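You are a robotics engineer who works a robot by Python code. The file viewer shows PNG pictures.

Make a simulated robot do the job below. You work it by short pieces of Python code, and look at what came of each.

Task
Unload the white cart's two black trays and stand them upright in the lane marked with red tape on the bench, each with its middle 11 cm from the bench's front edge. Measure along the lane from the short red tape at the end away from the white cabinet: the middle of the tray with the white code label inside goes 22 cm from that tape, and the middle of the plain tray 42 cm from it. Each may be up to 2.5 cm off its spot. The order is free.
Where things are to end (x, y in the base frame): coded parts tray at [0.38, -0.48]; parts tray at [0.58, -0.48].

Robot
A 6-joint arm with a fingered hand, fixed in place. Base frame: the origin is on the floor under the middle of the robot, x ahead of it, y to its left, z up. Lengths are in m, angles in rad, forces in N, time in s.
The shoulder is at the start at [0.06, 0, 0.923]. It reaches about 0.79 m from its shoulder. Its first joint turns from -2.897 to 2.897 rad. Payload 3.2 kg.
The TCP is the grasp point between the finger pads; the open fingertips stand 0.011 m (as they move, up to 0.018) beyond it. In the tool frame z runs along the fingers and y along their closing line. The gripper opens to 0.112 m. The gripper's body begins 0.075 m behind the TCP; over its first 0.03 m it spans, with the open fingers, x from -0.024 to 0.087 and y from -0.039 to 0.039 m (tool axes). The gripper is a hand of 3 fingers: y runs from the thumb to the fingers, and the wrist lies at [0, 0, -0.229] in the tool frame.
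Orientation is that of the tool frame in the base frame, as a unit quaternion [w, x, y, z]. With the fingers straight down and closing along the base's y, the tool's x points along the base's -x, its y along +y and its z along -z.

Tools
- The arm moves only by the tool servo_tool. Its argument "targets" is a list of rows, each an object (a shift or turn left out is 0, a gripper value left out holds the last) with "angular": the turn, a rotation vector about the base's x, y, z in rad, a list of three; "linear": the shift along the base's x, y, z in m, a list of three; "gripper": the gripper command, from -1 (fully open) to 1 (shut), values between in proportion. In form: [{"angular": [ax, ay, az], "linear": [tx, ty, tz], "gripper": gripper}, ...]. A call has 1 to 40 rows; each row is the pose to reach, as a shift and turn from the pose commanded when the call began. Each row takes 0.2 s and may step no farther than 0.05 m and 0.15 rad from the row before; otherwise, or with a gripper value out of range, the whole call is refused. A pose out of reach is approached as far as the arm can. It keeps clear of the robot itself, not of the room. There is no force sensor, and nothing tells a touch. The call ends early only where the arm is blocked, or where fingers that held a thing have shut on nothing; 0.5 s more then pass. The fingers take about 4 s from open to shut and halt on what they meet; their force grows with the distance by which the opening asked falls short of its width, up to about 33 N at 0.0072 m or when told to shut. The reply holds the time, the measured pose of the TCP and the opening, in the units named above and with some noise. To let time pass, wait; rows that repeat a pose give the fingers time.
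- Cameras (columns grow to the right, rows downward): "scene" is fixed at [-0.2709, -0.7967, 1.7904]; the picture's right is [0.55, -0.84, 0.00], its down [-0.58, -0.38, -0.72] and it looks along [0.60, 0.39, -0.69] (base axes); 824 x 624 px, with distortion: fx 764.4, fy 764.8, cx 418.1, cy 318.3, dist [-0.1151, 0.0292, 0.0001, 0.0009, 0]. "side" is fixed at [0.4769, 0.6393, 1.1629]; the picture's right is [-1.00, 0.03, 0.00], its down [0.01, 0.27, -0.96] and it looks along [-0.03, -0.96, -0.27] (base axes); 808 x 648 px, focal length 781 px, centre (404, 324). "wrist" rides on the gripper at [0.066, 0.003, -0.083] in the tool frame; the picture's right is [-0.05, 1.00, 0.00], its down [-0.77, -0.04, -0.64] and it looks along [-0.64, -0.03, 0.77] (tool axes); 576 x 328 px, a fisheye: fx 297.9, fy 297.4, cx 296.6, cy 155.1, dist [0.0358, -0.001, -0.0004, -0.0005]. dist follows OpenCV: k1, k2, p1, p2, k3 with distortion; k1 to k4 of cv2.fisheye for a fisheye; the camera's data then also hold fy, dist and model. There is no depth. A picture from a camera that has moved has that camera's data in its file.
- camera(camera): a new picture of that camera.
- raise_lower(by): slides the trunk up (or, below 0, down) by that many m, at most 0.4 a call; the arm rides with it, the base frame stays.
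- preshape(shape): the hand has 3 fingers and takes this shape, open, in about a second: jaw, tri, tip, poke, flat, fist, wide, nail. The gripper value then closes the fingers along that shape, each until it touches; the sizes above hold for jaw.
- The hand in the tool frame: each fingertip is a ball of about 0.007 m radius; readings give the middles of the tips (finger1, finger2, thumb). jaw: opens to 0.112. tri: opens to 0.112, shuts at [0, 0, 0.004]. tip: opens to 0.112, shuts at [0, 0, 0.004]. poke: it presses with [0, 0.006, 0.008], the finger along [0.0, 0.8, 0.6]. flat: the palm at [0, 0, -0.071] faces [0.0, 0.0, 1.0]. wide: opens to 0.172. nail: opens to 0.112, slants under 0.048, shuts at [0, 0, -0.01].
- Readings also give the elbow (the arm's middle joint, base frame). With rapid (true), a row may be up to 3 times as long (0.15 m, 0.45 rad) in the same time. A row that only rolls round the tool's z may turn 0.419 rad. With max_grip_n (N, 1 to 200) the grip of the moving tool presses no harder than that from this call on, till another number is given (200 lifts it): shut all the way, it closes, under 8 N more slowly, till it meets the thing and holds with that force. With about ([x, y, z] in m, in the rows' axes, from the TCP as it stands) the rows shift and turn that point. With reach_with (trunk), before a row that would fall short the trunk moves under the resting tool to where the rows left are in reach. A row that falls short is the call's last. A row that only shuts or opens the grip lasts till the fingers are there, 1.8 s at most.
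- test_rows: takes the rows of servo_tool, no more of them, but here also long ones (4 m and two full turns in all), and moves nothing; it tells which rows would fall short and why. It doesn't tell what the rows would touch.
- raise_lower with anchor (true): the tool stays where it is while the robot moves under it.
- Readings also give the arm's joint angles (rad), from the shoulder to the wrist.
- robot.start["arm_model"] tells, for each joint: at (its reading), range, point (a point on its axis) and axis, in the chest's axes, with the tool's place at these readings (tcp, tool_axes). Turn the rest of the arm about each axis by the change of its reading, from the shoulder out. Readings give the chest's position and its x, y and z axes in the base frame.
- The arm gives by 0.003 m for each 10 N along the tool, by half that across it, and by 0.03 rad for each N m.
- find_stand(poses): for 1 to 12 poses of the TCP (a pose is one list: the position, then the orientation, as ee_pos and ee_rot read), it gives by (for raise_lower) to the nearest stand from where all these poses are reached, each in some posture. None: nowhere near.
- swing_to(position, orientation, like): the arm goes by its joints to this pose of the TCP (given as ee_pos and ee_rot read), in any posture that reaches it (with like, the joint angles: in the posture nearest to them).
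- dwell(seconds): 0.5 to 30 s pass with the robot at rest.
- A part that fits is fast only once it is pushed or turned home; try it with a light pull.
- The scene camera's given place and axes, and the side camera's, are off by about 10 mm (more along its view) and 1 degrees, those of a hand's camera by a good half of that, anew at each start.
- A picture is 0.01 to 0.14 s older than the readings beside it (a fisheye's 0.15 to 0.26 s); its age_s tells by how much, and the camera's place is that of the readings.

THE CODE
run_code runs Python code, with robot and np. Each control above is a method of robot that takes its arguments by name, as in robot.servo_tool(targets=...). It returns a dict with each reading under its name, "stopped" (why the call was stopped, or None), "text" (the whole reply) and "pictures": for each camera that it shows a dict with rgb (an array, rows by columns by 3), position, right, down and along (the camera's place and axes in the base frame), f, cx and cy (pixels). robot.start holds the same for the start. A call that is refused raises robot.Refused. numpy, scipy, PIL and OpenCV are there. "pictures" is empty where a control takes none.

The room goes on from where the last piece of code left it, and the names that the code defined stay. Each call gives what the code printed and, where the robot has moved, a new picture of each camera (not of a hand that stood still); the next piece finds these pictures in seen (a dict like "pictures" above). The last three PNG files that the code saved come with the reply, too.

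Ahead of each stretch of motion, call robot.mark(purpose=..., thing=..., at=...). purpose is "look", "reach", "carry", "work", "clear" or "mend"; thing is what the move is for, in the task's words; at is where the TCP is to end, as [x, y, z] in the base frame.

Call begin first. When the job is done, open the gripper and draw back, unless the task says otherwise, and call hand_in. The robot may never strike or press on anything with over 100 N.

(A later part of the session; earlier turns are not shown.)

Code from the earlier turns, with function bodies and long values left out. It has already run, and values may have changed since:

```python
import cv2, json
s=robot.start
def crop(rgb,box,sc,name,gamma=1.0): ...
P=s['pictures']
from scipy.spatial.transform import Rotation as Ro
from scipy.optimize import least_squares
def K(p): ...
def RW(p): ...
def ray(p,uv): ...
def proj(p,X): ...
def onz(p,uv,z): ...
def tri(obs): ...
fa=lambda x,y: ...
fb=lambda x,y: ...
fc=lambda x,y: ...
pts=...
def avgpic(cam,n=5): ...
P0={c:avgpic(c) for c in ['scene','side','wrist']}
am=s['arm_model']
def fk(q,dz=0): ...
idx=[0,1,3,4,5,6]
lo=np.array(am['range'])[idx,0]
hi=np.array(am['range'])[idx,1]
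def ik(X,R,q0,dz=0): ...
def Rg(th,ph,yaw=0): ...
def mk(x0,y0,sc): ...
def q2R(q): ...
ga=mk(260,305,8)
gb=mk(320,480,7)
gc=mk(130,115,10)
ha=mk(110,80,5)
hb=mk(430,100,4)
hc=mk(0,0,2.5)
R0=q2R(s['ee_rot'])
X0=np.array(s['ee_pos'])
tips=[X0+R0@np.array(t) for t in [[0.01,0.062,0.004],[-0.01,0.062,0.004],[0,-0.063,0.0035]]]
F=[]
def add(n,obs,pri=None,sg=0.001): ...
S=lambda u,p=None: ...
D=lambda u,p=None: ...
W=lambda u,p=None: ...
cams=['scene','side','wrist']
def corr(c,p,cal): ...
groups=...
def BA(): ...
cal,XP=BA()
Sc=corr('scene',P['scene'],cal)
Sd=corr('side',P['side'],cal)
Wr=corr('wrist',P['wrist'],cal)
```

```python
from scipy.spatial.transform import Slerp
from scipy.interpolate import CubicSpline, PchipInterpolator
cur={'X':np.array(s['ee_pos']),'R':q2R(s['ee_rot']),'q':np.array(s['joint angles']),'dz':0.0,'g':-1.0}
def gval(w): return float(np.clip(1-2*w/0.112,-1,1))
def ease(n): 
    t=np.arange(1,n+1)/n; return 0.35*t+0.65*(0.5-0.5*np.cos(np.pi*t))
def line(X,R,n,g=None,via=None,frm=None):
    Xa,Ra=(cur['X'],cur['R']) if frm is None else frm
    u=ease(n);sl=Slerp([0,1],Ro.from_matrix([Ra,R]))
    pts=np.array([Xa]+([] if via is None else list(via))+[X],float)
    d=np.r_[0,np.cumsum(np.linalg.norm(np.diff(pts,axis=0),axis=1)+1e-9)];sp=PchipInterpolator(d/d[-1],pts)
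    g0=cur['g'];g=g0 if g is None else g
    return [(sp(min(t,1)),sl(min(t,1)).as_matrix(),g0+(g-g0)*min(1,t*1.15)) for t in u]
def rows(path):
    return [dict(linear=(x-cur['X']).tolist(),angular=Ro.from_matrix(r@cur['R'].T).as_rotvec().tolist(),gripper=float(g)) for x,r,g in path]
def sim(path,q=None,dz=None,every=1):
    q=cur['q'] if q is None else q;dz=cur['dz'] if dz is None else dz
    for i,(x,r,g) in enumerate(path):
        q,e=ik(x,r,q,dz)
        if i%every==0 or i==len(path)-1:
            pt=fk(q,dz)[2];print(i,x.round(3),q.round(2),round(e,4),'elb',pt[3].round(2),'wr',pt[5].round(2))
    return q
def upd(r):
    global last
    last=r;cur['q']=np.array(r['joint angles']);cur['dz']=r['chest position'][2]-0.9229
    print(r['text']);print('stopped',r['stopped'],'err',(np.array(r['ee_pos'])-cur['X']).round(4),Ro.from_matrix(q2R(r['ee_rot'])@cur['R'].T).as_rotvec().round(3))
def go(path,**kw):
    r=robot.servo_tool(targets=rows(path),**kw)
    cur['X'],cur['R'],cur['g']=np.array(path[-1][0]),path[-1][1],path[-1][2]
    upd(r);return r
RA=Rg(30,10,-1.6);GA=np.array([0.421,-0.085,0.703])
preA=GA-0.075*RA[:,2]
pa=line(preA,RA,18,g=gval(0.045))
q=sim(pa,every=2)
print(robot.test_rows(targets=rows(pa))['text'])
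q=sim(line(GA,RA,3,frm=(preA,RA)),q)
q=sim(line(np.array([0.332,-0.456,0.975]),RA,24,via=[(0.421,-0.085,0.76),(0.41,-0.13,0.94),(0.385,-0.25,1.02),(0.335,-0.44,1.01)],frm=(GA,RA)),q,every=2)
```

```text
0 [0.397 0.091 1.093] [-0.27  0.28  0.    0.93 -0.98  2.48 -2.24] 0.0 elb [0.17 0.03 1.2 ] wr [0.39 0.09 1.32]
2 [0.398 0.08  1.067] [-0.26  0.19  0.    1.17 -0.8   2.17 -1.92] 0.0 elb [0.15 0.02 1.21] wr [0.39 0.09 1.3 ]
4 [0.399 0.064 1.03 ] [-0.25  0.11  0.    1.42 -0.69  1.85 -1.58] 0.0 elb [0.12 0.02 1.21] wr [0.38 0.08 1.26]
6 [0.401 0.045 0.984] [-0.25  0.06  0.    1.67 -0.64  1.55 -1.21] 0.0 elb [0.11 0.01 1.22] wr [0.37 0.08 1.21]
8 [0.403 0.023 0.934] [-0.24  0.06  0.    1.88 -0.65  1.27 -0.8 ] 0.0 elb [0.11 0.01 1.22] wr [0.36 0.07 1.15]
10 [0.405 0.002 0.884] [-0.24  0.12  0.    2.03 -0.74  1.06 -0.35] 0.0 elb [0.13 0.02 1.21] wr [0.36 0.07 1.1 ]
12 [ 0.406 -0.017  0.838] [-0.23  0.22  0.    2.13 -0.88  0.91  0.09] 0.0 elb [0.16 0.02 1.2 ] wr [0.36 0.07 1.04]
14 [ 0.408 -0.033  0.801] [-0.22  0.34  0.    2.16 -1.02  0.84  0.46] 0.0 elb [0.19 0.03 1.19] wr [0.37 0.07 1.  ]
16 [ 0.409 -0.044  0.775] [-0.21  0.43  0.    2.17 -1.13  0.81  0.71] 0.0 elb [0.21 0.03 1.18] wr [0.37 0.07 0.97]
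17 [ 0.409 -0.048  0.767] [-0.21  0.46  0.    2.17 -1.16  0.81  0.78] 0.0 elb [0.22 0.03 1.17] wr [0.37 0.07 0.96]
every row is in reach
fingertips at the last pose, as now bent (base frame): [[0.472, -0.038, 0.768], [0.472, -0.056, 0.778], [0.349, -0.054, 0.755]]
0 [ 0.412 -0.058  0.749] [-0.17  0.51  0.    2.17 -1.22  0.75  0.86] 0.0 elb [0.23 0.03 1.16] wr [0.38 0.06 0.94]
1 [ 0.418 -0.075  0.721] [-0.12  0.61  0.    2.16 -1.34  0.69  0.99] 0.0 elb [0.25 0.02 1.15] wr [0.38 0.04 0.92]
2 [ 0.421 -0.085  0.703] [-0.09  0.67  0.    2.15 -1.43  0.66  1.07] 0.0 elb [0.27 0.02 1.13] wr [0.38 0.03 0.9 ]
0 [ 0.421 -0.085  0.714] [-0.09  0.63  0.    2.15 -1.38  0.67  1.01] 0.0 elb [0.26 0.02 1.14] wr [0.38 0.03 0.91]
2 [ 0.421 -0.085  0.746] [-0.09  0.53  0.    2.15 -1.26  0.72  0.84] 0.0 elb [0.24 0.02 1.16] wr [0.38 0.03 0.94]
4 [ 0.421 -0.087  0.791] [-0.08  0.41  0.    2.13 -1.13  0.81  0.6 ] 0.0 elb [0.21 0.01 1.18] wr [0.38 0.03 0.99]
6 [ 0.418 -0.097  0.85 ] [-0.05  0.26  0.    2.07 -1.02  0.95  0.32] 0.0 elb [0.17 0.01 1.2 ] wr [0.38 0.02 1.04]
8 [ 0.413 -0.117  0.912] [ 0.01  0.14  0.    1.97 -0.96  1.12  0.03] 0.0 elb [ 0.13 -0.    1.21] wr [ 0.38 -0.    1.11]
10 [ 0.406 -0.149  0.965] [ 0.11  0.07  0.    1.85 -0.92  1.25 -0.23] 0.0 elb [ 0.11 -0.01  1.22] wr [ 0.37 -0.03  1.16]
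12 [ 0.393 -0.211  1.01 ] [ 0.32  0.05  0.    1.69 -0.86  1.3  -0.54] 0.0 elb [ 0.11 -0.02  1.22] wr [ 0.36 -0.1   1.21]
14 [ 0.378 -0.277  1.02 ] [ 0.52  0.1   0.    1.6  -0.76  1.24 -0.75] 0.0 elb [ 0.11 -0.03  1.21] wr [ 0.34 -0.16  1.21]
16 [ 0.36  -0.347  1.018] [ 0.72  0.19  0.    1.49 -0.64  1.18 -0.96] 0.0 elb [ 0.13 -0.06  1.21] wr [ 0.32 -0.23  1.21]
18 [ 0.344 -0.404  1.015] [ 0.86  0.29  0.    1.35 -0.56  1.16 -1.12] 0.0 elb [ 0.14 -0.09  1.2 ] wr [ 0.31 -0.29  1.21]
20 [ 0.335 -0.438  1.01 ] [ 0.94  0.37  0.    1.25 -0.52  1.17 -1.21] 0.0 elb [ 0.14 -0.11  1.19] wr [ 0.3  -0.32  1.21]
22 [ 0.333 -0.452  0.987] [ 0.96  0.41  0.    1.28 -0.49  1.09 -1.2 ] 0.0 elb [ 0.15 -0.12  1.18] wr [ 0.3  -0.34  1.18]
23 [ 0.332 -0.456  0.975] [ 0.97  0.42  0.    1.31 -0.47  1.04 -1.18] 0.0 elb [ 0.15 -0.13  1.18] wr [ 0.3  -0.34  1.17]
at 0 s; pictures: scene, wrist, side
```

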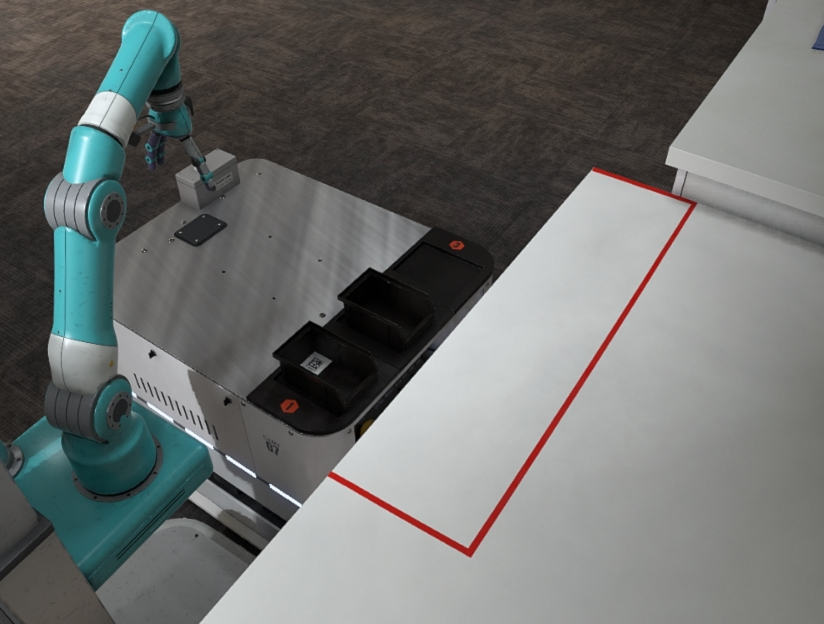

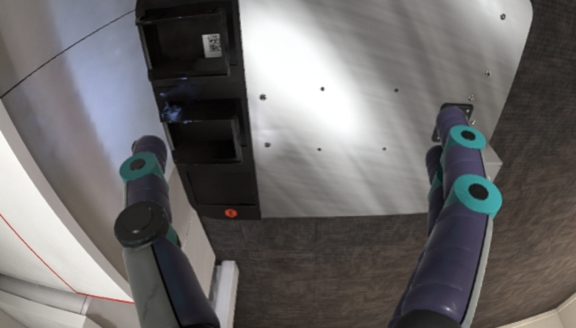

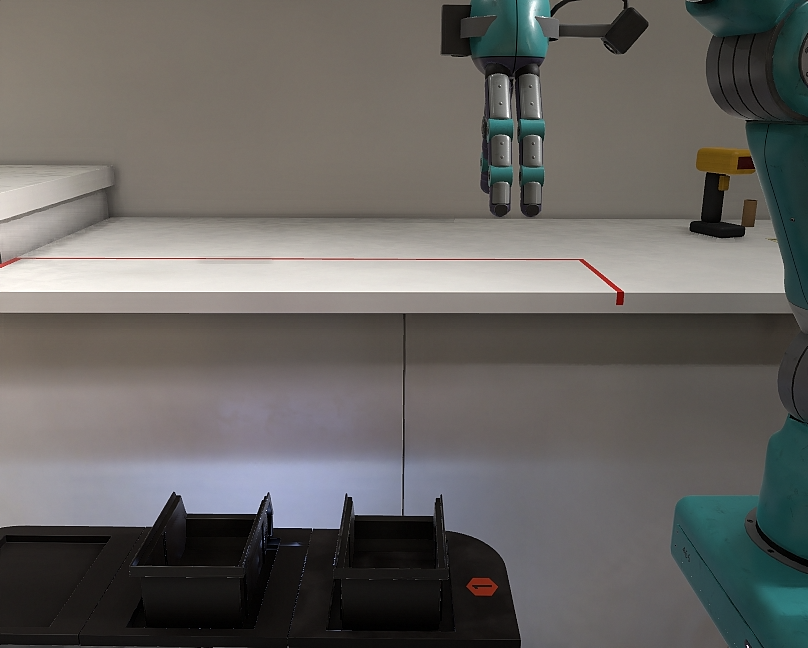

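```python
robot.mark(purpose="reach",thing="coded parts tray",at=GA.tolist())
pa=line(preA,RA,18,g=gval(0.04))
r=go(pa)
P1={c:avgpic(c,3) for c in ['scene','side','wrist']};r1=r
crop(P1['scene']['rgb'],(220,260,390,430),6,'a.png',0.55)
crop(P1['side']['rgb'],(320,400,530,640),5,'b.png',0.6)
crop(P1['wrist']['rgb'],(130,0,530,328),3.5,'c.png',0.6)
```

```text
t: 4.0
ee_pos: [0.4092, -0.0472, 0.7666]
ee_rot: [0.243, 0.674, 0.687, -0.125]
width: 0.0396
shape: jaw
fingertips: [[0.0099, 0.0261, 0.0038], [-0.01, 0.0261, 0.004], [0.0004, -0.0273, 0.0034]]
joint angles: [-0.208, 0.459, 0.0, 2.168, -1.166, 0.806, 0.787]
elbow: [0.2172, 0.033, 1.1715]
joints allow a turn about the tool's z of: [2.094, -3.665]
trunk travel left (down, up): [-0.406, 0.184]
chest position: [0.0006, -0.0002, 0.9229]
chest axes: [[1.0, 0.0, 0.0], [0.0, 1.0, -0.0001], [0.0, 0.0001, 1.0]]
stopped None err [ 0.0002  0.0005 -0.0004] [-0.002 -0.006  0.001]
at 4 s; pictures: scene, wrist, side, a.png, b.png, c.png
```

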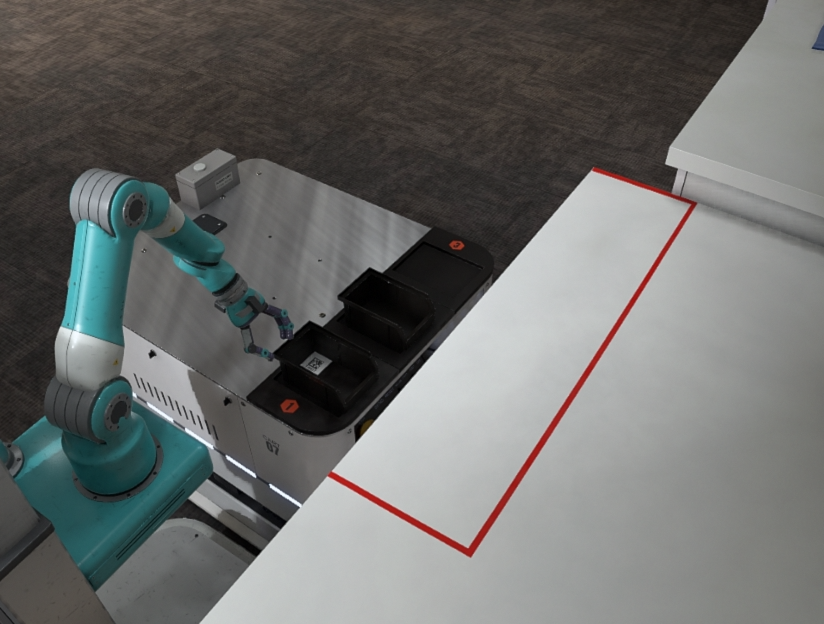

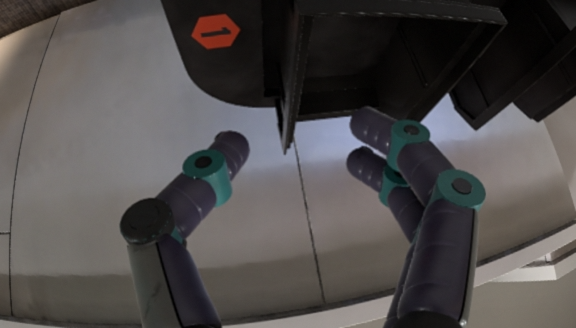

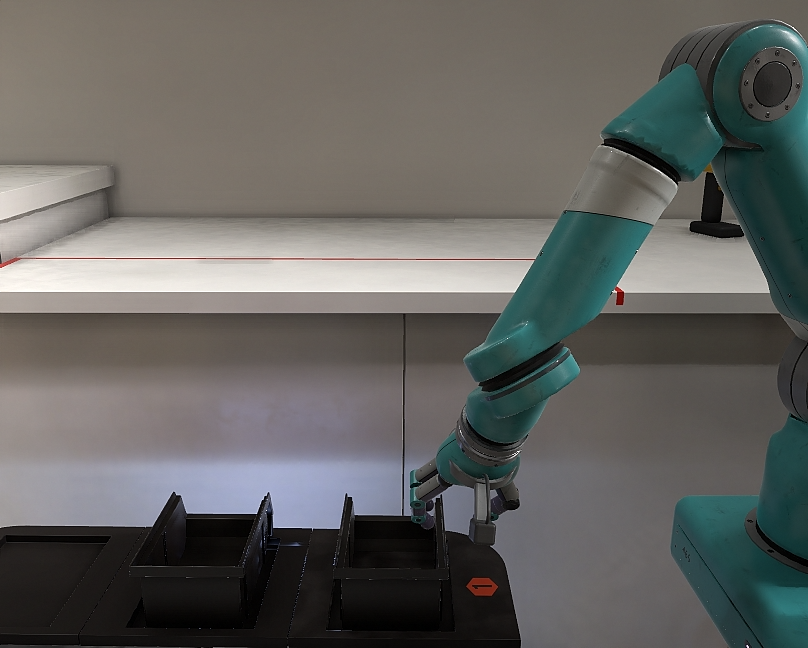

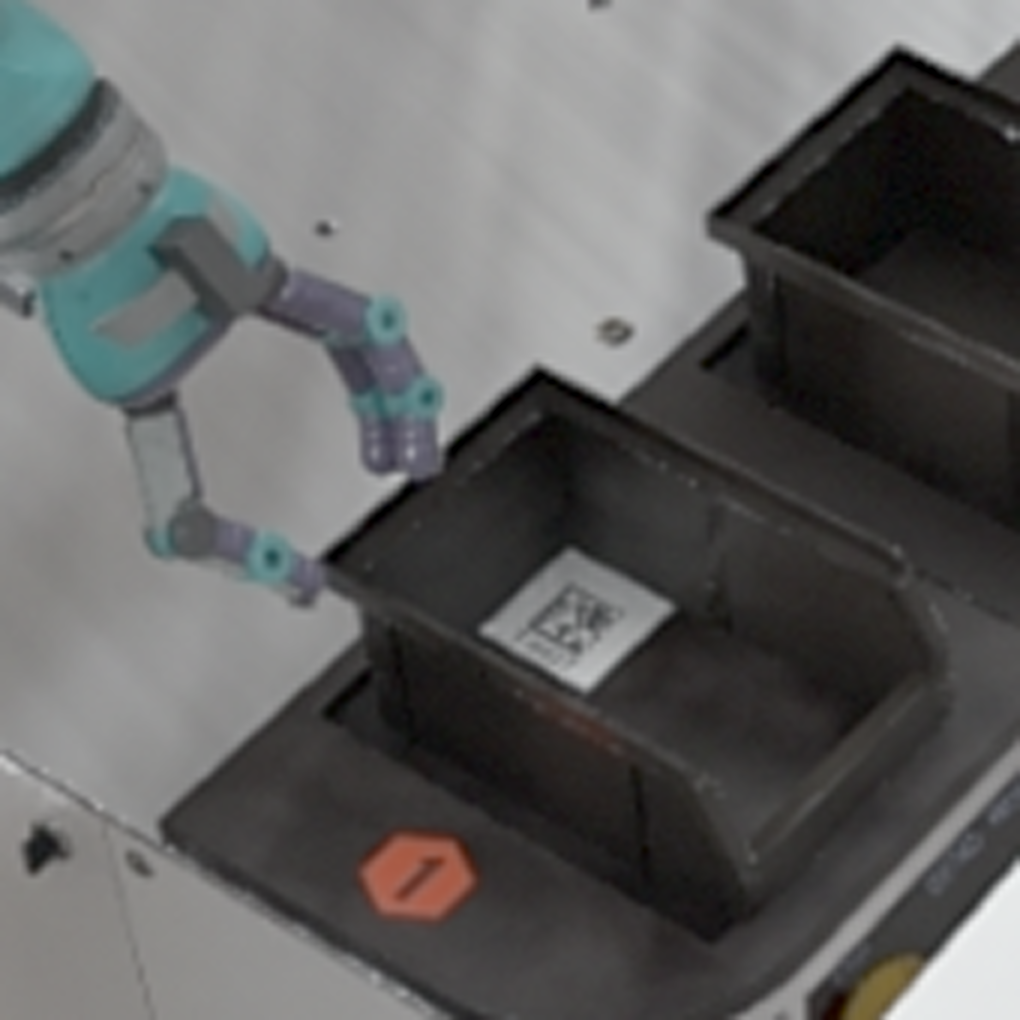

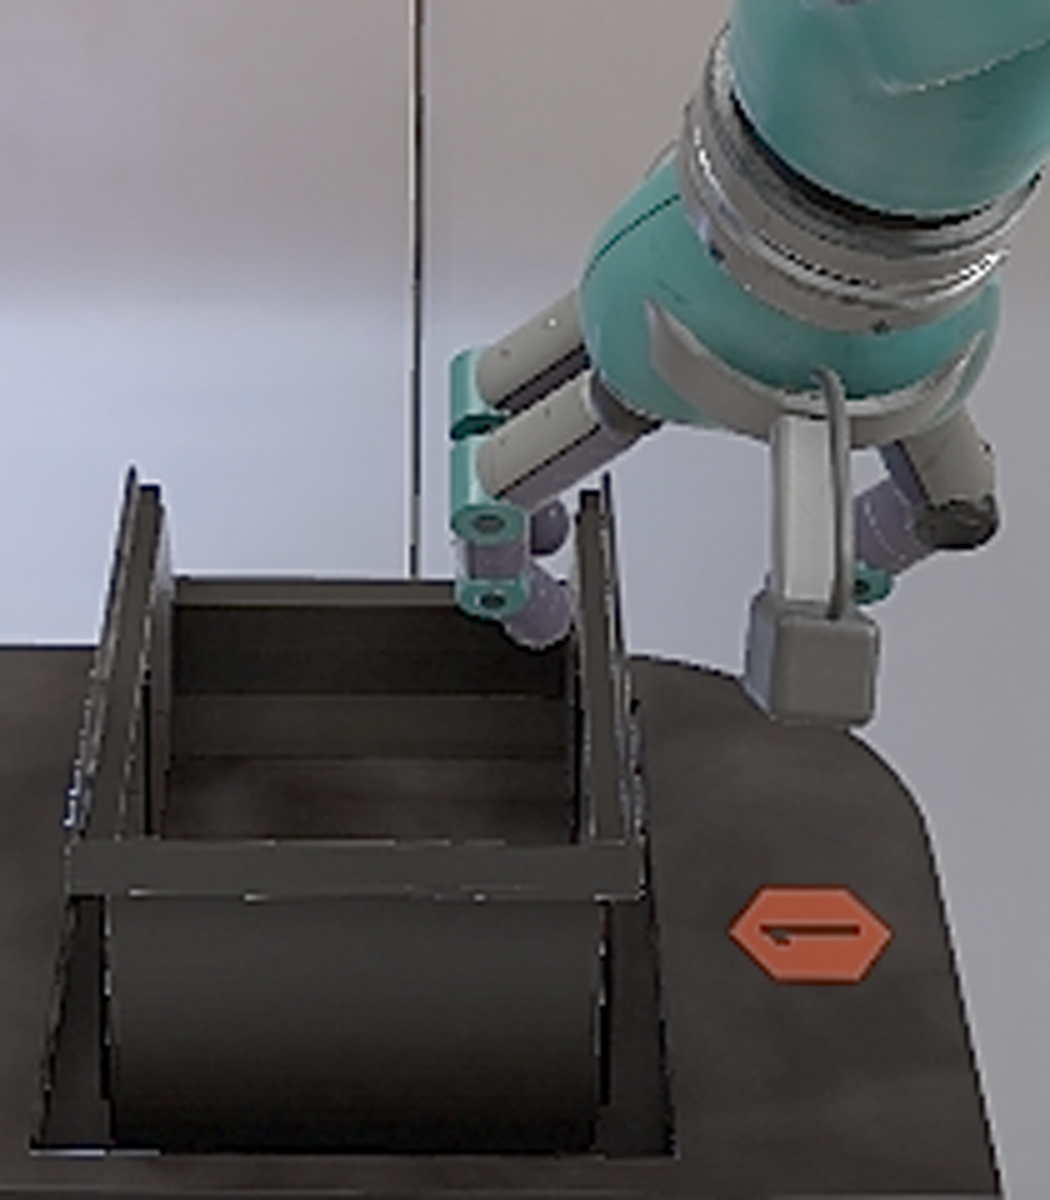

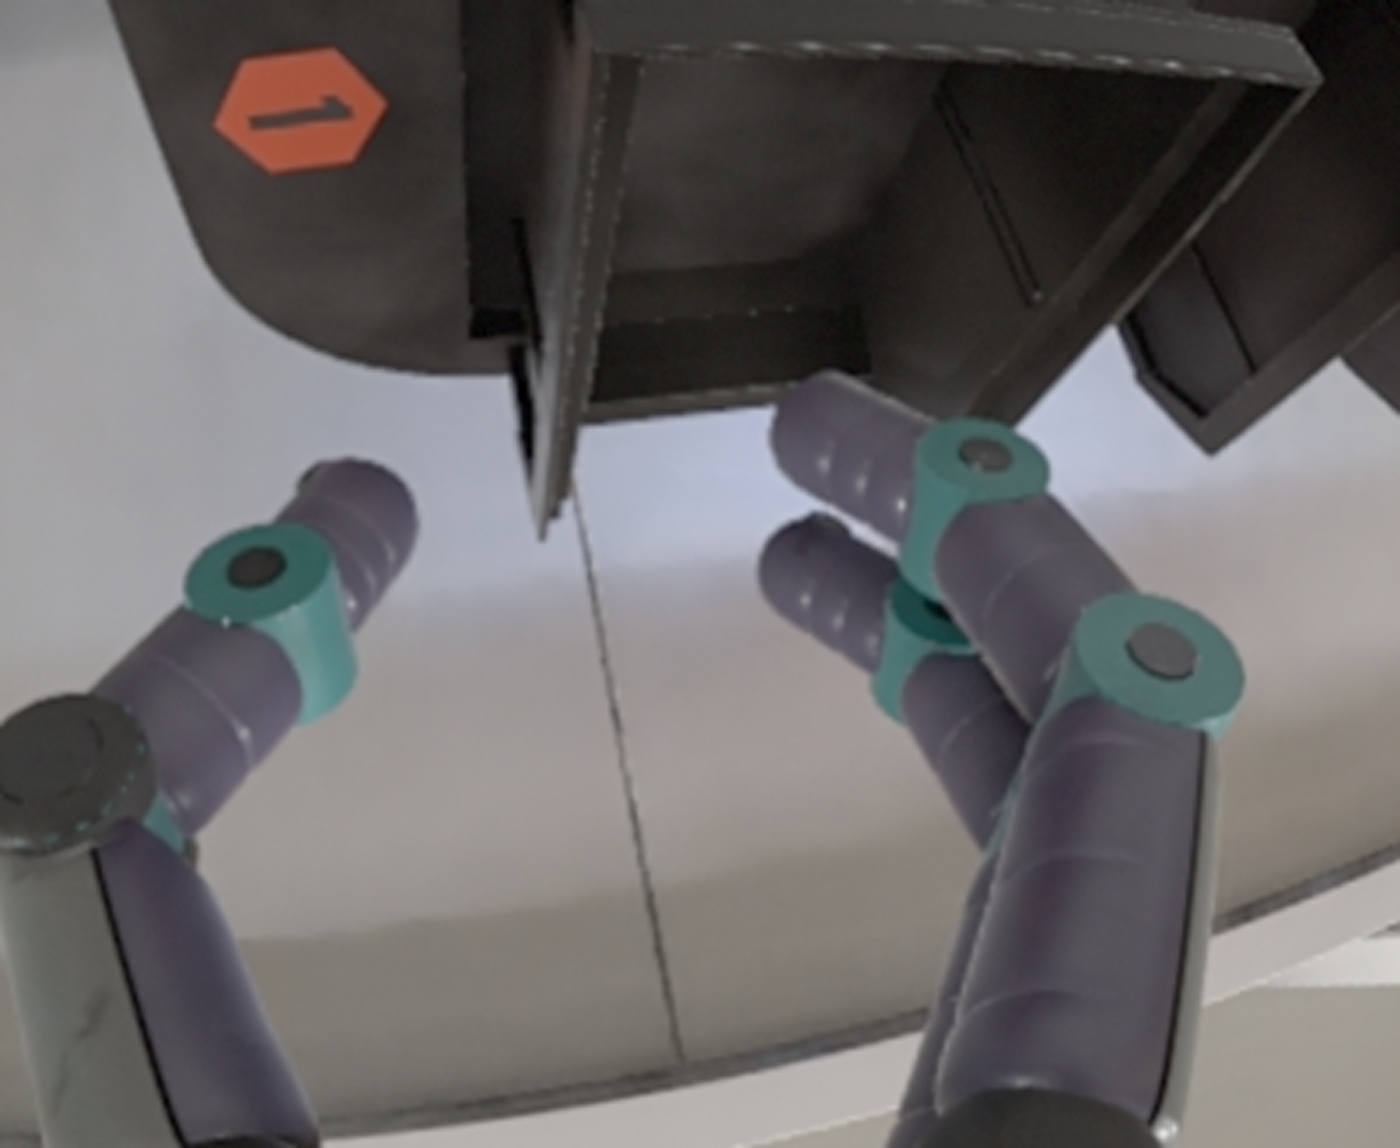

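```python
ia=mk(220,260,6);ib=mk(320,400,5);ic=mk(130,0,3.5)
def addobs(n,o):
    for f in F:
        if f[0]==n: f[1].append((o[0],P[o[0]] if o[1] is None else o[1],np.array(o[2],float)))
w1=P1['wrist']
addobs('hex1',W(ic(301,110),w1));addobs('A_bf',W(ic(1322,78),w1));addobs('A_bn',W(ic(596,52),w1));addobs('A_fn',W(ic(542,541),w1));addobs('B_fn',W(ic(1212,455),w1))
def tipsof(r): return [np.array(r['ee_pos'])+q2R(r['ee_rot'])@np.array(t) for t in r['fingertips']]
t1=tipsof(r1)
add('f1b',[S(ia(378,455)),D(ib(537,617)),W(ic(830,432),w1)],t1[0],0.001)
add('f2b',[S(ia(418,460)),D(ib(540,526)),W(ic(810,570),w1)],t1[1],0.001)
add('thb',[S(ia(307,583)),W(ic(358,518),w1)],t1[2],0.001)
print(np.round(t1,4))
cal,XP=BA()
```

```text
[[ 0.4358 -0.0389  0.7625]
 [ 0.4353 -0.0562  0.7723]
 [ 0.3829 -0.0502  0.7593]]
[[-0.0128  0.0028  0.0007 -0.0055  0.0125  0.0024]
 [-0.0004  0.0027 -0.0039 -0.0095 -0.0007 -0.0074]
 [-0.0044 -0.0005 -0.0092  0.0028  0.0165 -0.0039]]
f1 [0.3866 0.1567 1.0975] [[0.2, -0.0], [0.1, -0.0]]
f2 [0.4059 0.1567 1.0975] [[-0.1, 0.2], [-0.1, -0.1]]
th [0.397  0.0302 1.0972] [[-0.3, -0.1]]
tape_front [ 0.1604 -0.3717  0.9146] [[0.1, -0.3], [0.3, -0.0]]
tape_corner [ 0.1612 -0.5916  0.9154] [[-0.3, 0.2], [-0.3, 0.0]]
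tape_corner2 [ 1.0555 -0.5926  0.9152] [[-0.1, -0.1], [0.4, -0.7]]
A_bn [ 0.4163 -0.0205  0.7217] [[-0.3, -0.1], [-0.9, 1.0], [-0.5, 0.7]]
A_bf [ 0.5274 -0.025   0.7214] [[0.7, 0.2], [0.5, 0.3], [-0.2, 0.3], [0.6, 0.1]]
A_ff [ 0.5226 -0.1742  0.7219] [[-0.0, 0.3], [-0.1, 0.1]]
A_fn [ 0.4121 -0.1754  0.7198] [[-0.9, 0.4], [-0.0, -0.1], [1.2, 0.9]]
B_bn [ 0.6155 -0.0273  0.7215] [[-0.1, -0.1], [0.0, 0.2], [-2.1, 0.4]]
B_bf [ 0.7271 -0.0316  0.7209] [[0.2, -0.4], [0.2, 0.0], [0.3, 1.2]]
B_ff [ 0.7225 -0.1799  0.7218] [[-0.0, 0.3], [-0.1, 0.1]]
B_fn [ 0.613  -0.1812  0.7209] [[0.0, 0.1], [0.2, -0.6], [0.8, -1.2]]
hex1 [ 0.3729 -0.0886  0.6548] [[0.1, -0.3], [-0.4, 0.2], [-1.0, 0.5]]
hex3 [ 0.9658 -0.1101  0.6549] [[0.1, -0.1], [0.2, -0.5]]
screw1 [0.6143 0.0192 0.6434] [[0.0, 0.1], [0.1, 0.1]]
hole1 [0.599  0.1422 0.6433] [[0.1, -0.1], [-0.0, -0.4]]
hole2 [0.7573 0.1371 0.6433] [[-0.0, 0.0], [0.0, 0.1]]
hole3 [0.6042 0.2998 0.6433] [[-0.1, -0.1], [-0.2, 0.0]]
hole4 [0.7622 0.2953 0.6433] [[-0.0, -0.0], [-0.0, -0.0]]
screw2 [0.557  0.5174 0.6433] [[-0.1, 0.0], [-0.3, 0.3]]
screw3 [0.6207 0.4904 0.6434] [[-0.1, 0.2], [-0.1, 0.6]]
lab1 [ 0.514  -0.0857  0.6504] [[0.2, -0.2], [0.1, -0.7]]
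lab2 [ 0.4666 -0.0831  0.6495] [[0.2, -0.1], [0.2, -0.7]]
f1b [ 0.4357 -0.0383  0.7627] [[0.7, 0.4], [0.4, -0.7], [0.3, -0.6]]
f2b [ 0.4349 -0.0558  0.7725] [[0.3, -0.3], [-0.2, -0.3], [-0.3, -0.5]]
thb [ 0.3831 -0.0507  0.7594] [[-0.4, 0.0], [0.1, -0.1]]
at 4 s; pictures: none, as the robot has not moved
```

```python
GA=np.array([0.421,-0.086,0.697])
robot.mark(purpose="reach",thing="coded parts tray",at=GA.tolist())
pa=line(GA,RA,6,g=gval(0.028))+[(GA,RA,1.0)]
r=go(pa)
P2={c:avgpic(c,3) for c in ['scene','side','wrist']};r2=r
crop(P2['scene']['rgb'],(220,260,390,430),6,'a.png',0.55)
crop(P2['side']['rgb'],(320,400,530,640),5,'b.png',0.6)
crop(P2['wrist']['rgb'],(130,0,530,328),3.5,'c.png',0.6)
```

```text
t: 7.1
ee_pos: [0.4221, -0.0859, 0.6968]
ee_rot: [0.24, 0.673, 0.688, -0.126]
width: 0.0
shape: jaw
fingertips: [[0.01, 0.0063, 0.0042], [-0.009, 0.006, 0.0043], [-0.0002, -0.0048, 0.0035]]
joint angles: [-0.087, 0.684, 0.0, 2.142, -1.447, 0.653, 1.093]
elbow: [0.2735, 0.0178, 1.1313]
joints allow a turn about the tool's z of: [1.92, -4.014]
trunk travel left (down, up): [-0.406, 0.184]
chest position: [0.0007, -0.0003, 0.9229]
chest axes: [[1.0, 0.0, -0.0001], [0.0, 1.0, 0.0], [0.0001, 0.0, 1.0]]
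stopped None err [ 0.0011  0.0001 -0.0002] [0.    0.001 0.003]
at 7 s; pictures: scene, wrist, side, a.png, b.png, c.png
```

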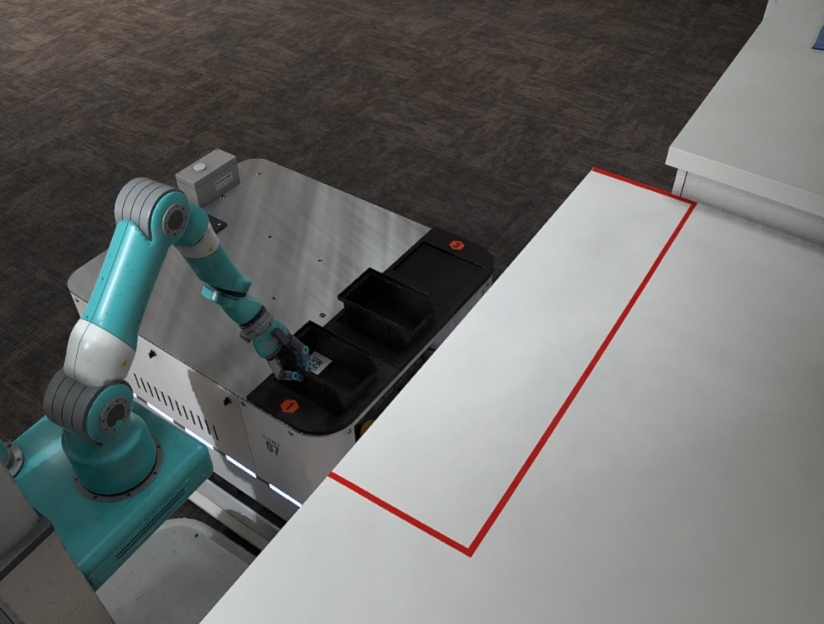

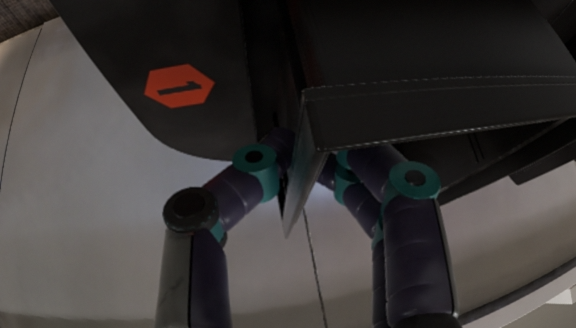

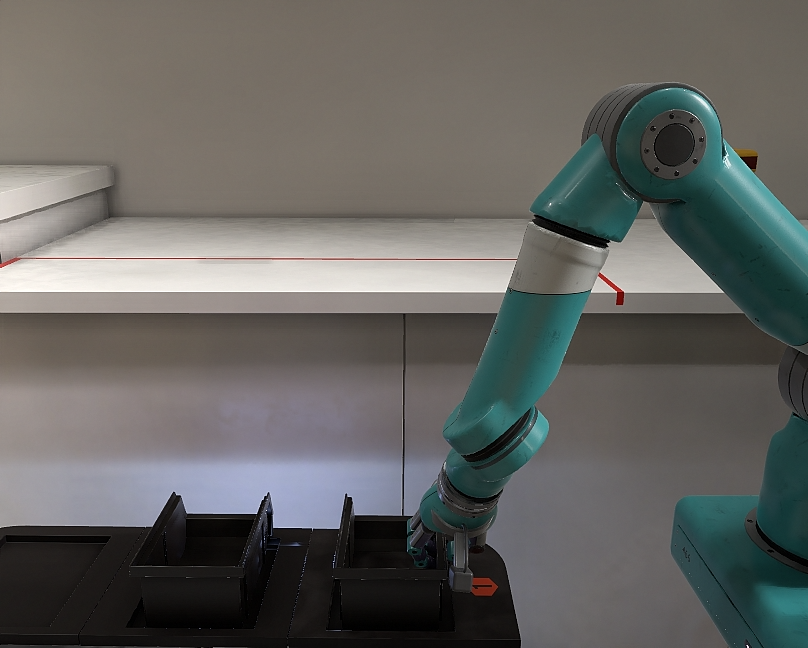

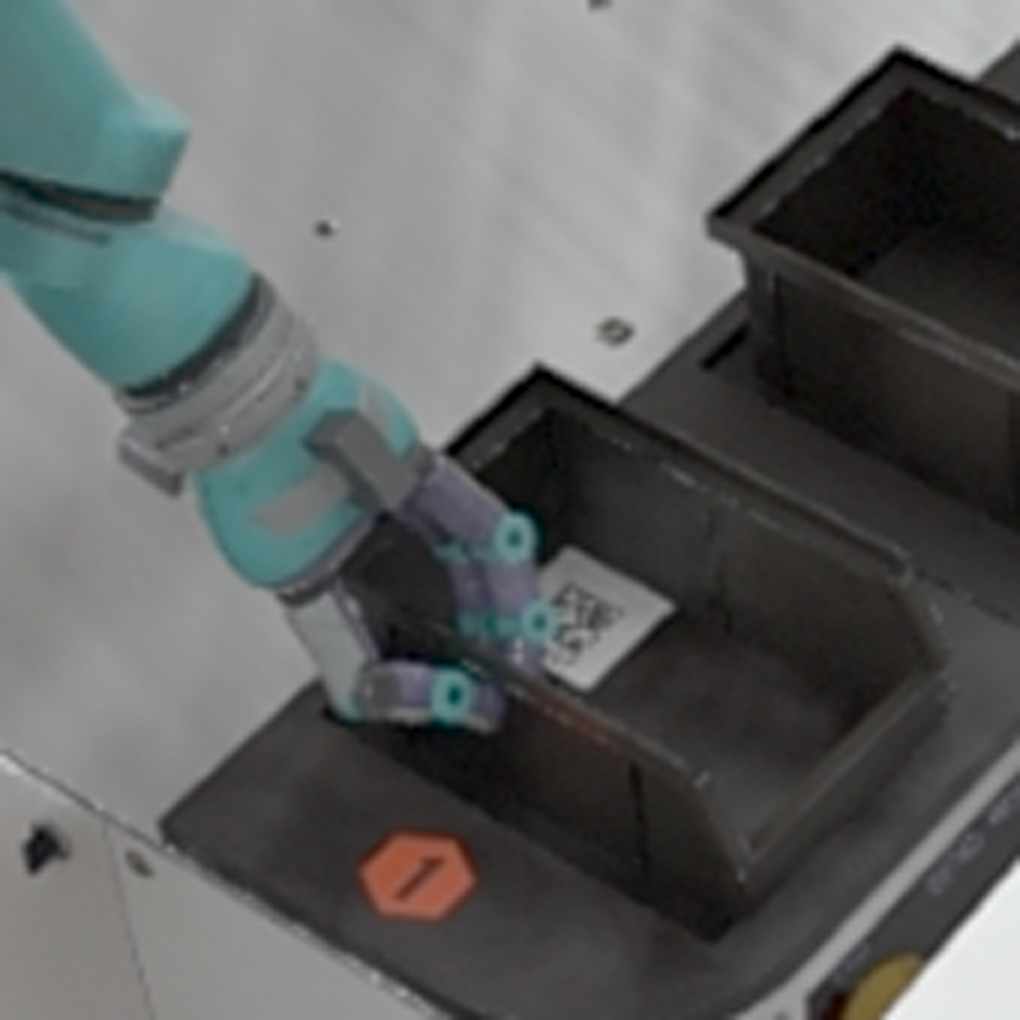

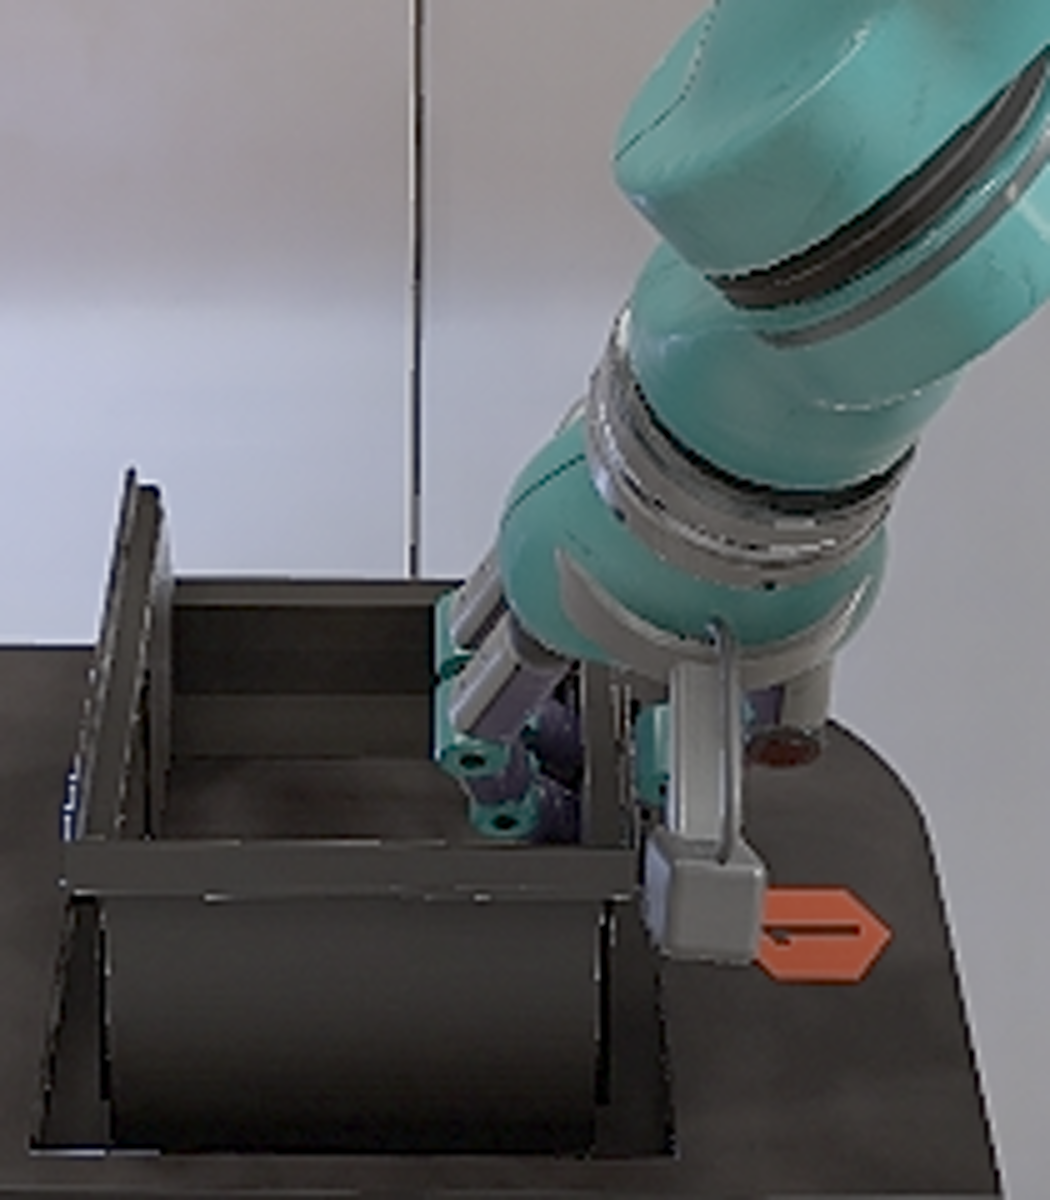

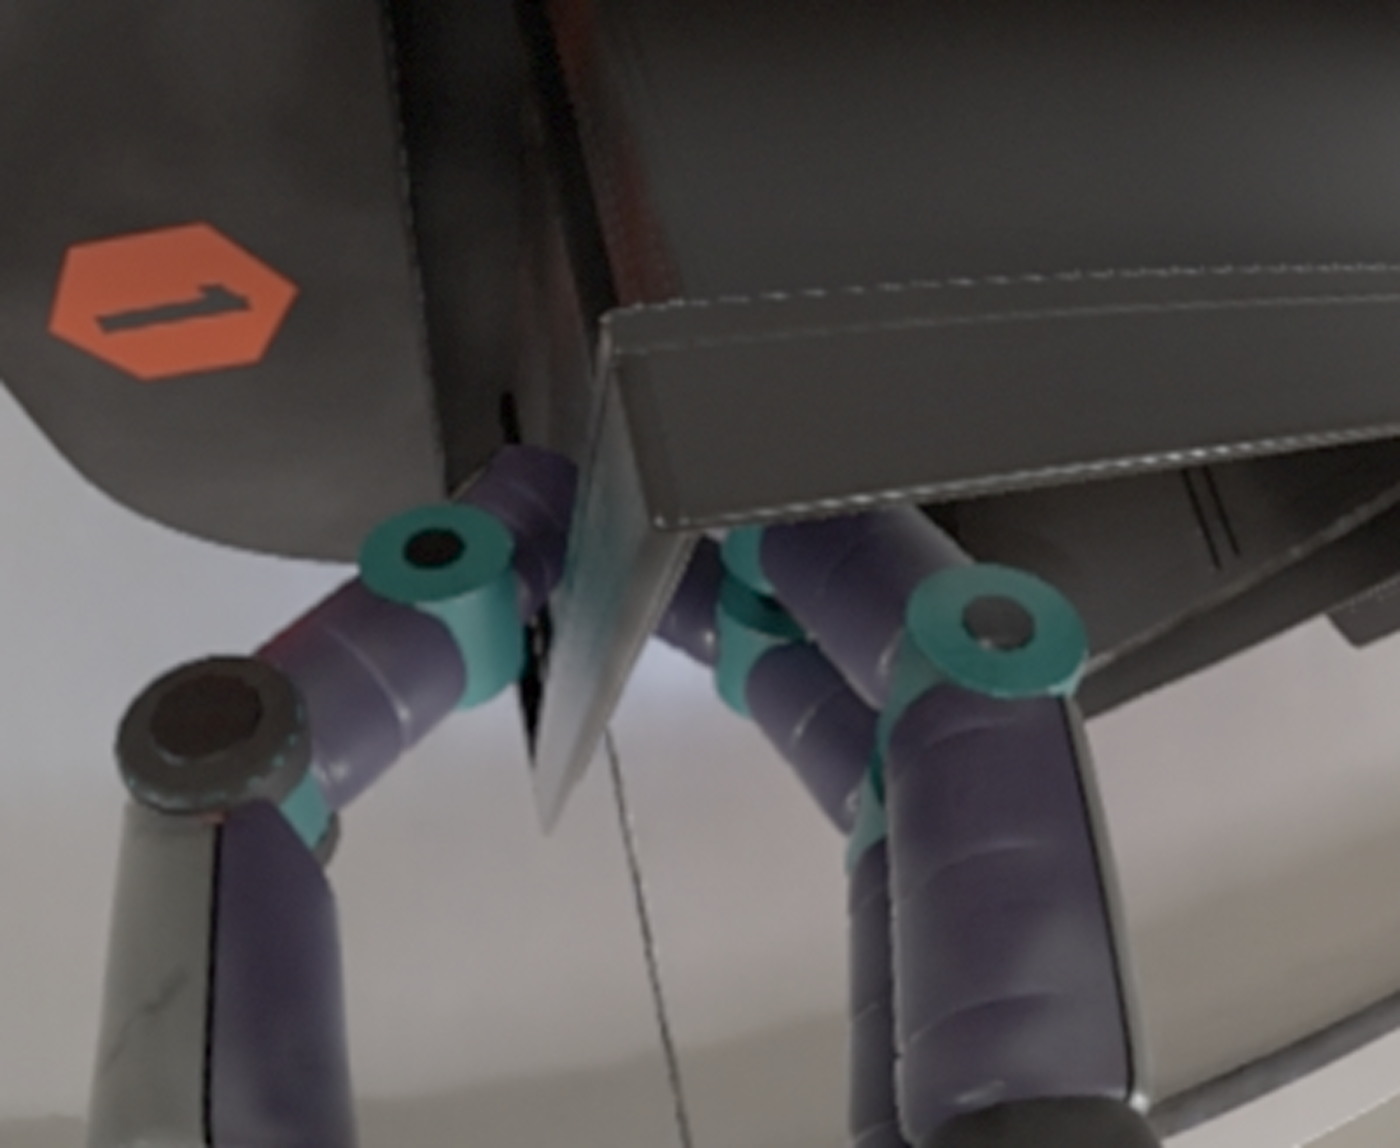

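```python
robot.mark(purpose="carry",thing="coded parts tray",at=[0.332,-0.457,0.966])
r=go(line(GA+[0,0,0.04],RA,5))
P3={c:avgpic(c,3) for c in ['scene','side','wrist']};r3=r
crop(P3['scene']['rgb'],(220,260,390,430),6,'a.png',0.55)
crop(P3['side']['rgb'],(320,400,530,640),5,'b.png',0.6)
crop(P3['wrist']['rgb'],(130,0,530,328),3.5,'c.png',0.6)
```

```text
t: 8.5
ee_pos: [0.4216, -0.0856, 0.7378]
ee_rot: [0.241, 0.673, 0.688, -0.126]
width: 0.0
shape: jaw
fingertips: [[0.01, 0.0063, 0.0042], [-0.009, 0.006, 0.0043], [0.0002, -0.0038, 0.002]]
joint angles: [-0.086, 0.557, 0.0, 2.15, -1.293, 0.702, 0.876]
elbow: [0.2454, 0.0189, 1.1548]
joints allow a turn about the tool's z of: [2.094, -3.84]
trunk travel left (down, up): [-0.406, 0.184]
chest position: [0.0006, -0.0003, 0.9229]
chest axes: [[1.0, 0.0, 0.0], [0.0, 1.0, 0.0], [0.0, 0.0, 1.0]]
stopped None err [0.0006 0.0004 0.0008] [-0.001 -0.001  0.003]
at 8 s; pictures: scene, wrist, side, a.png, b.png, c.png
```

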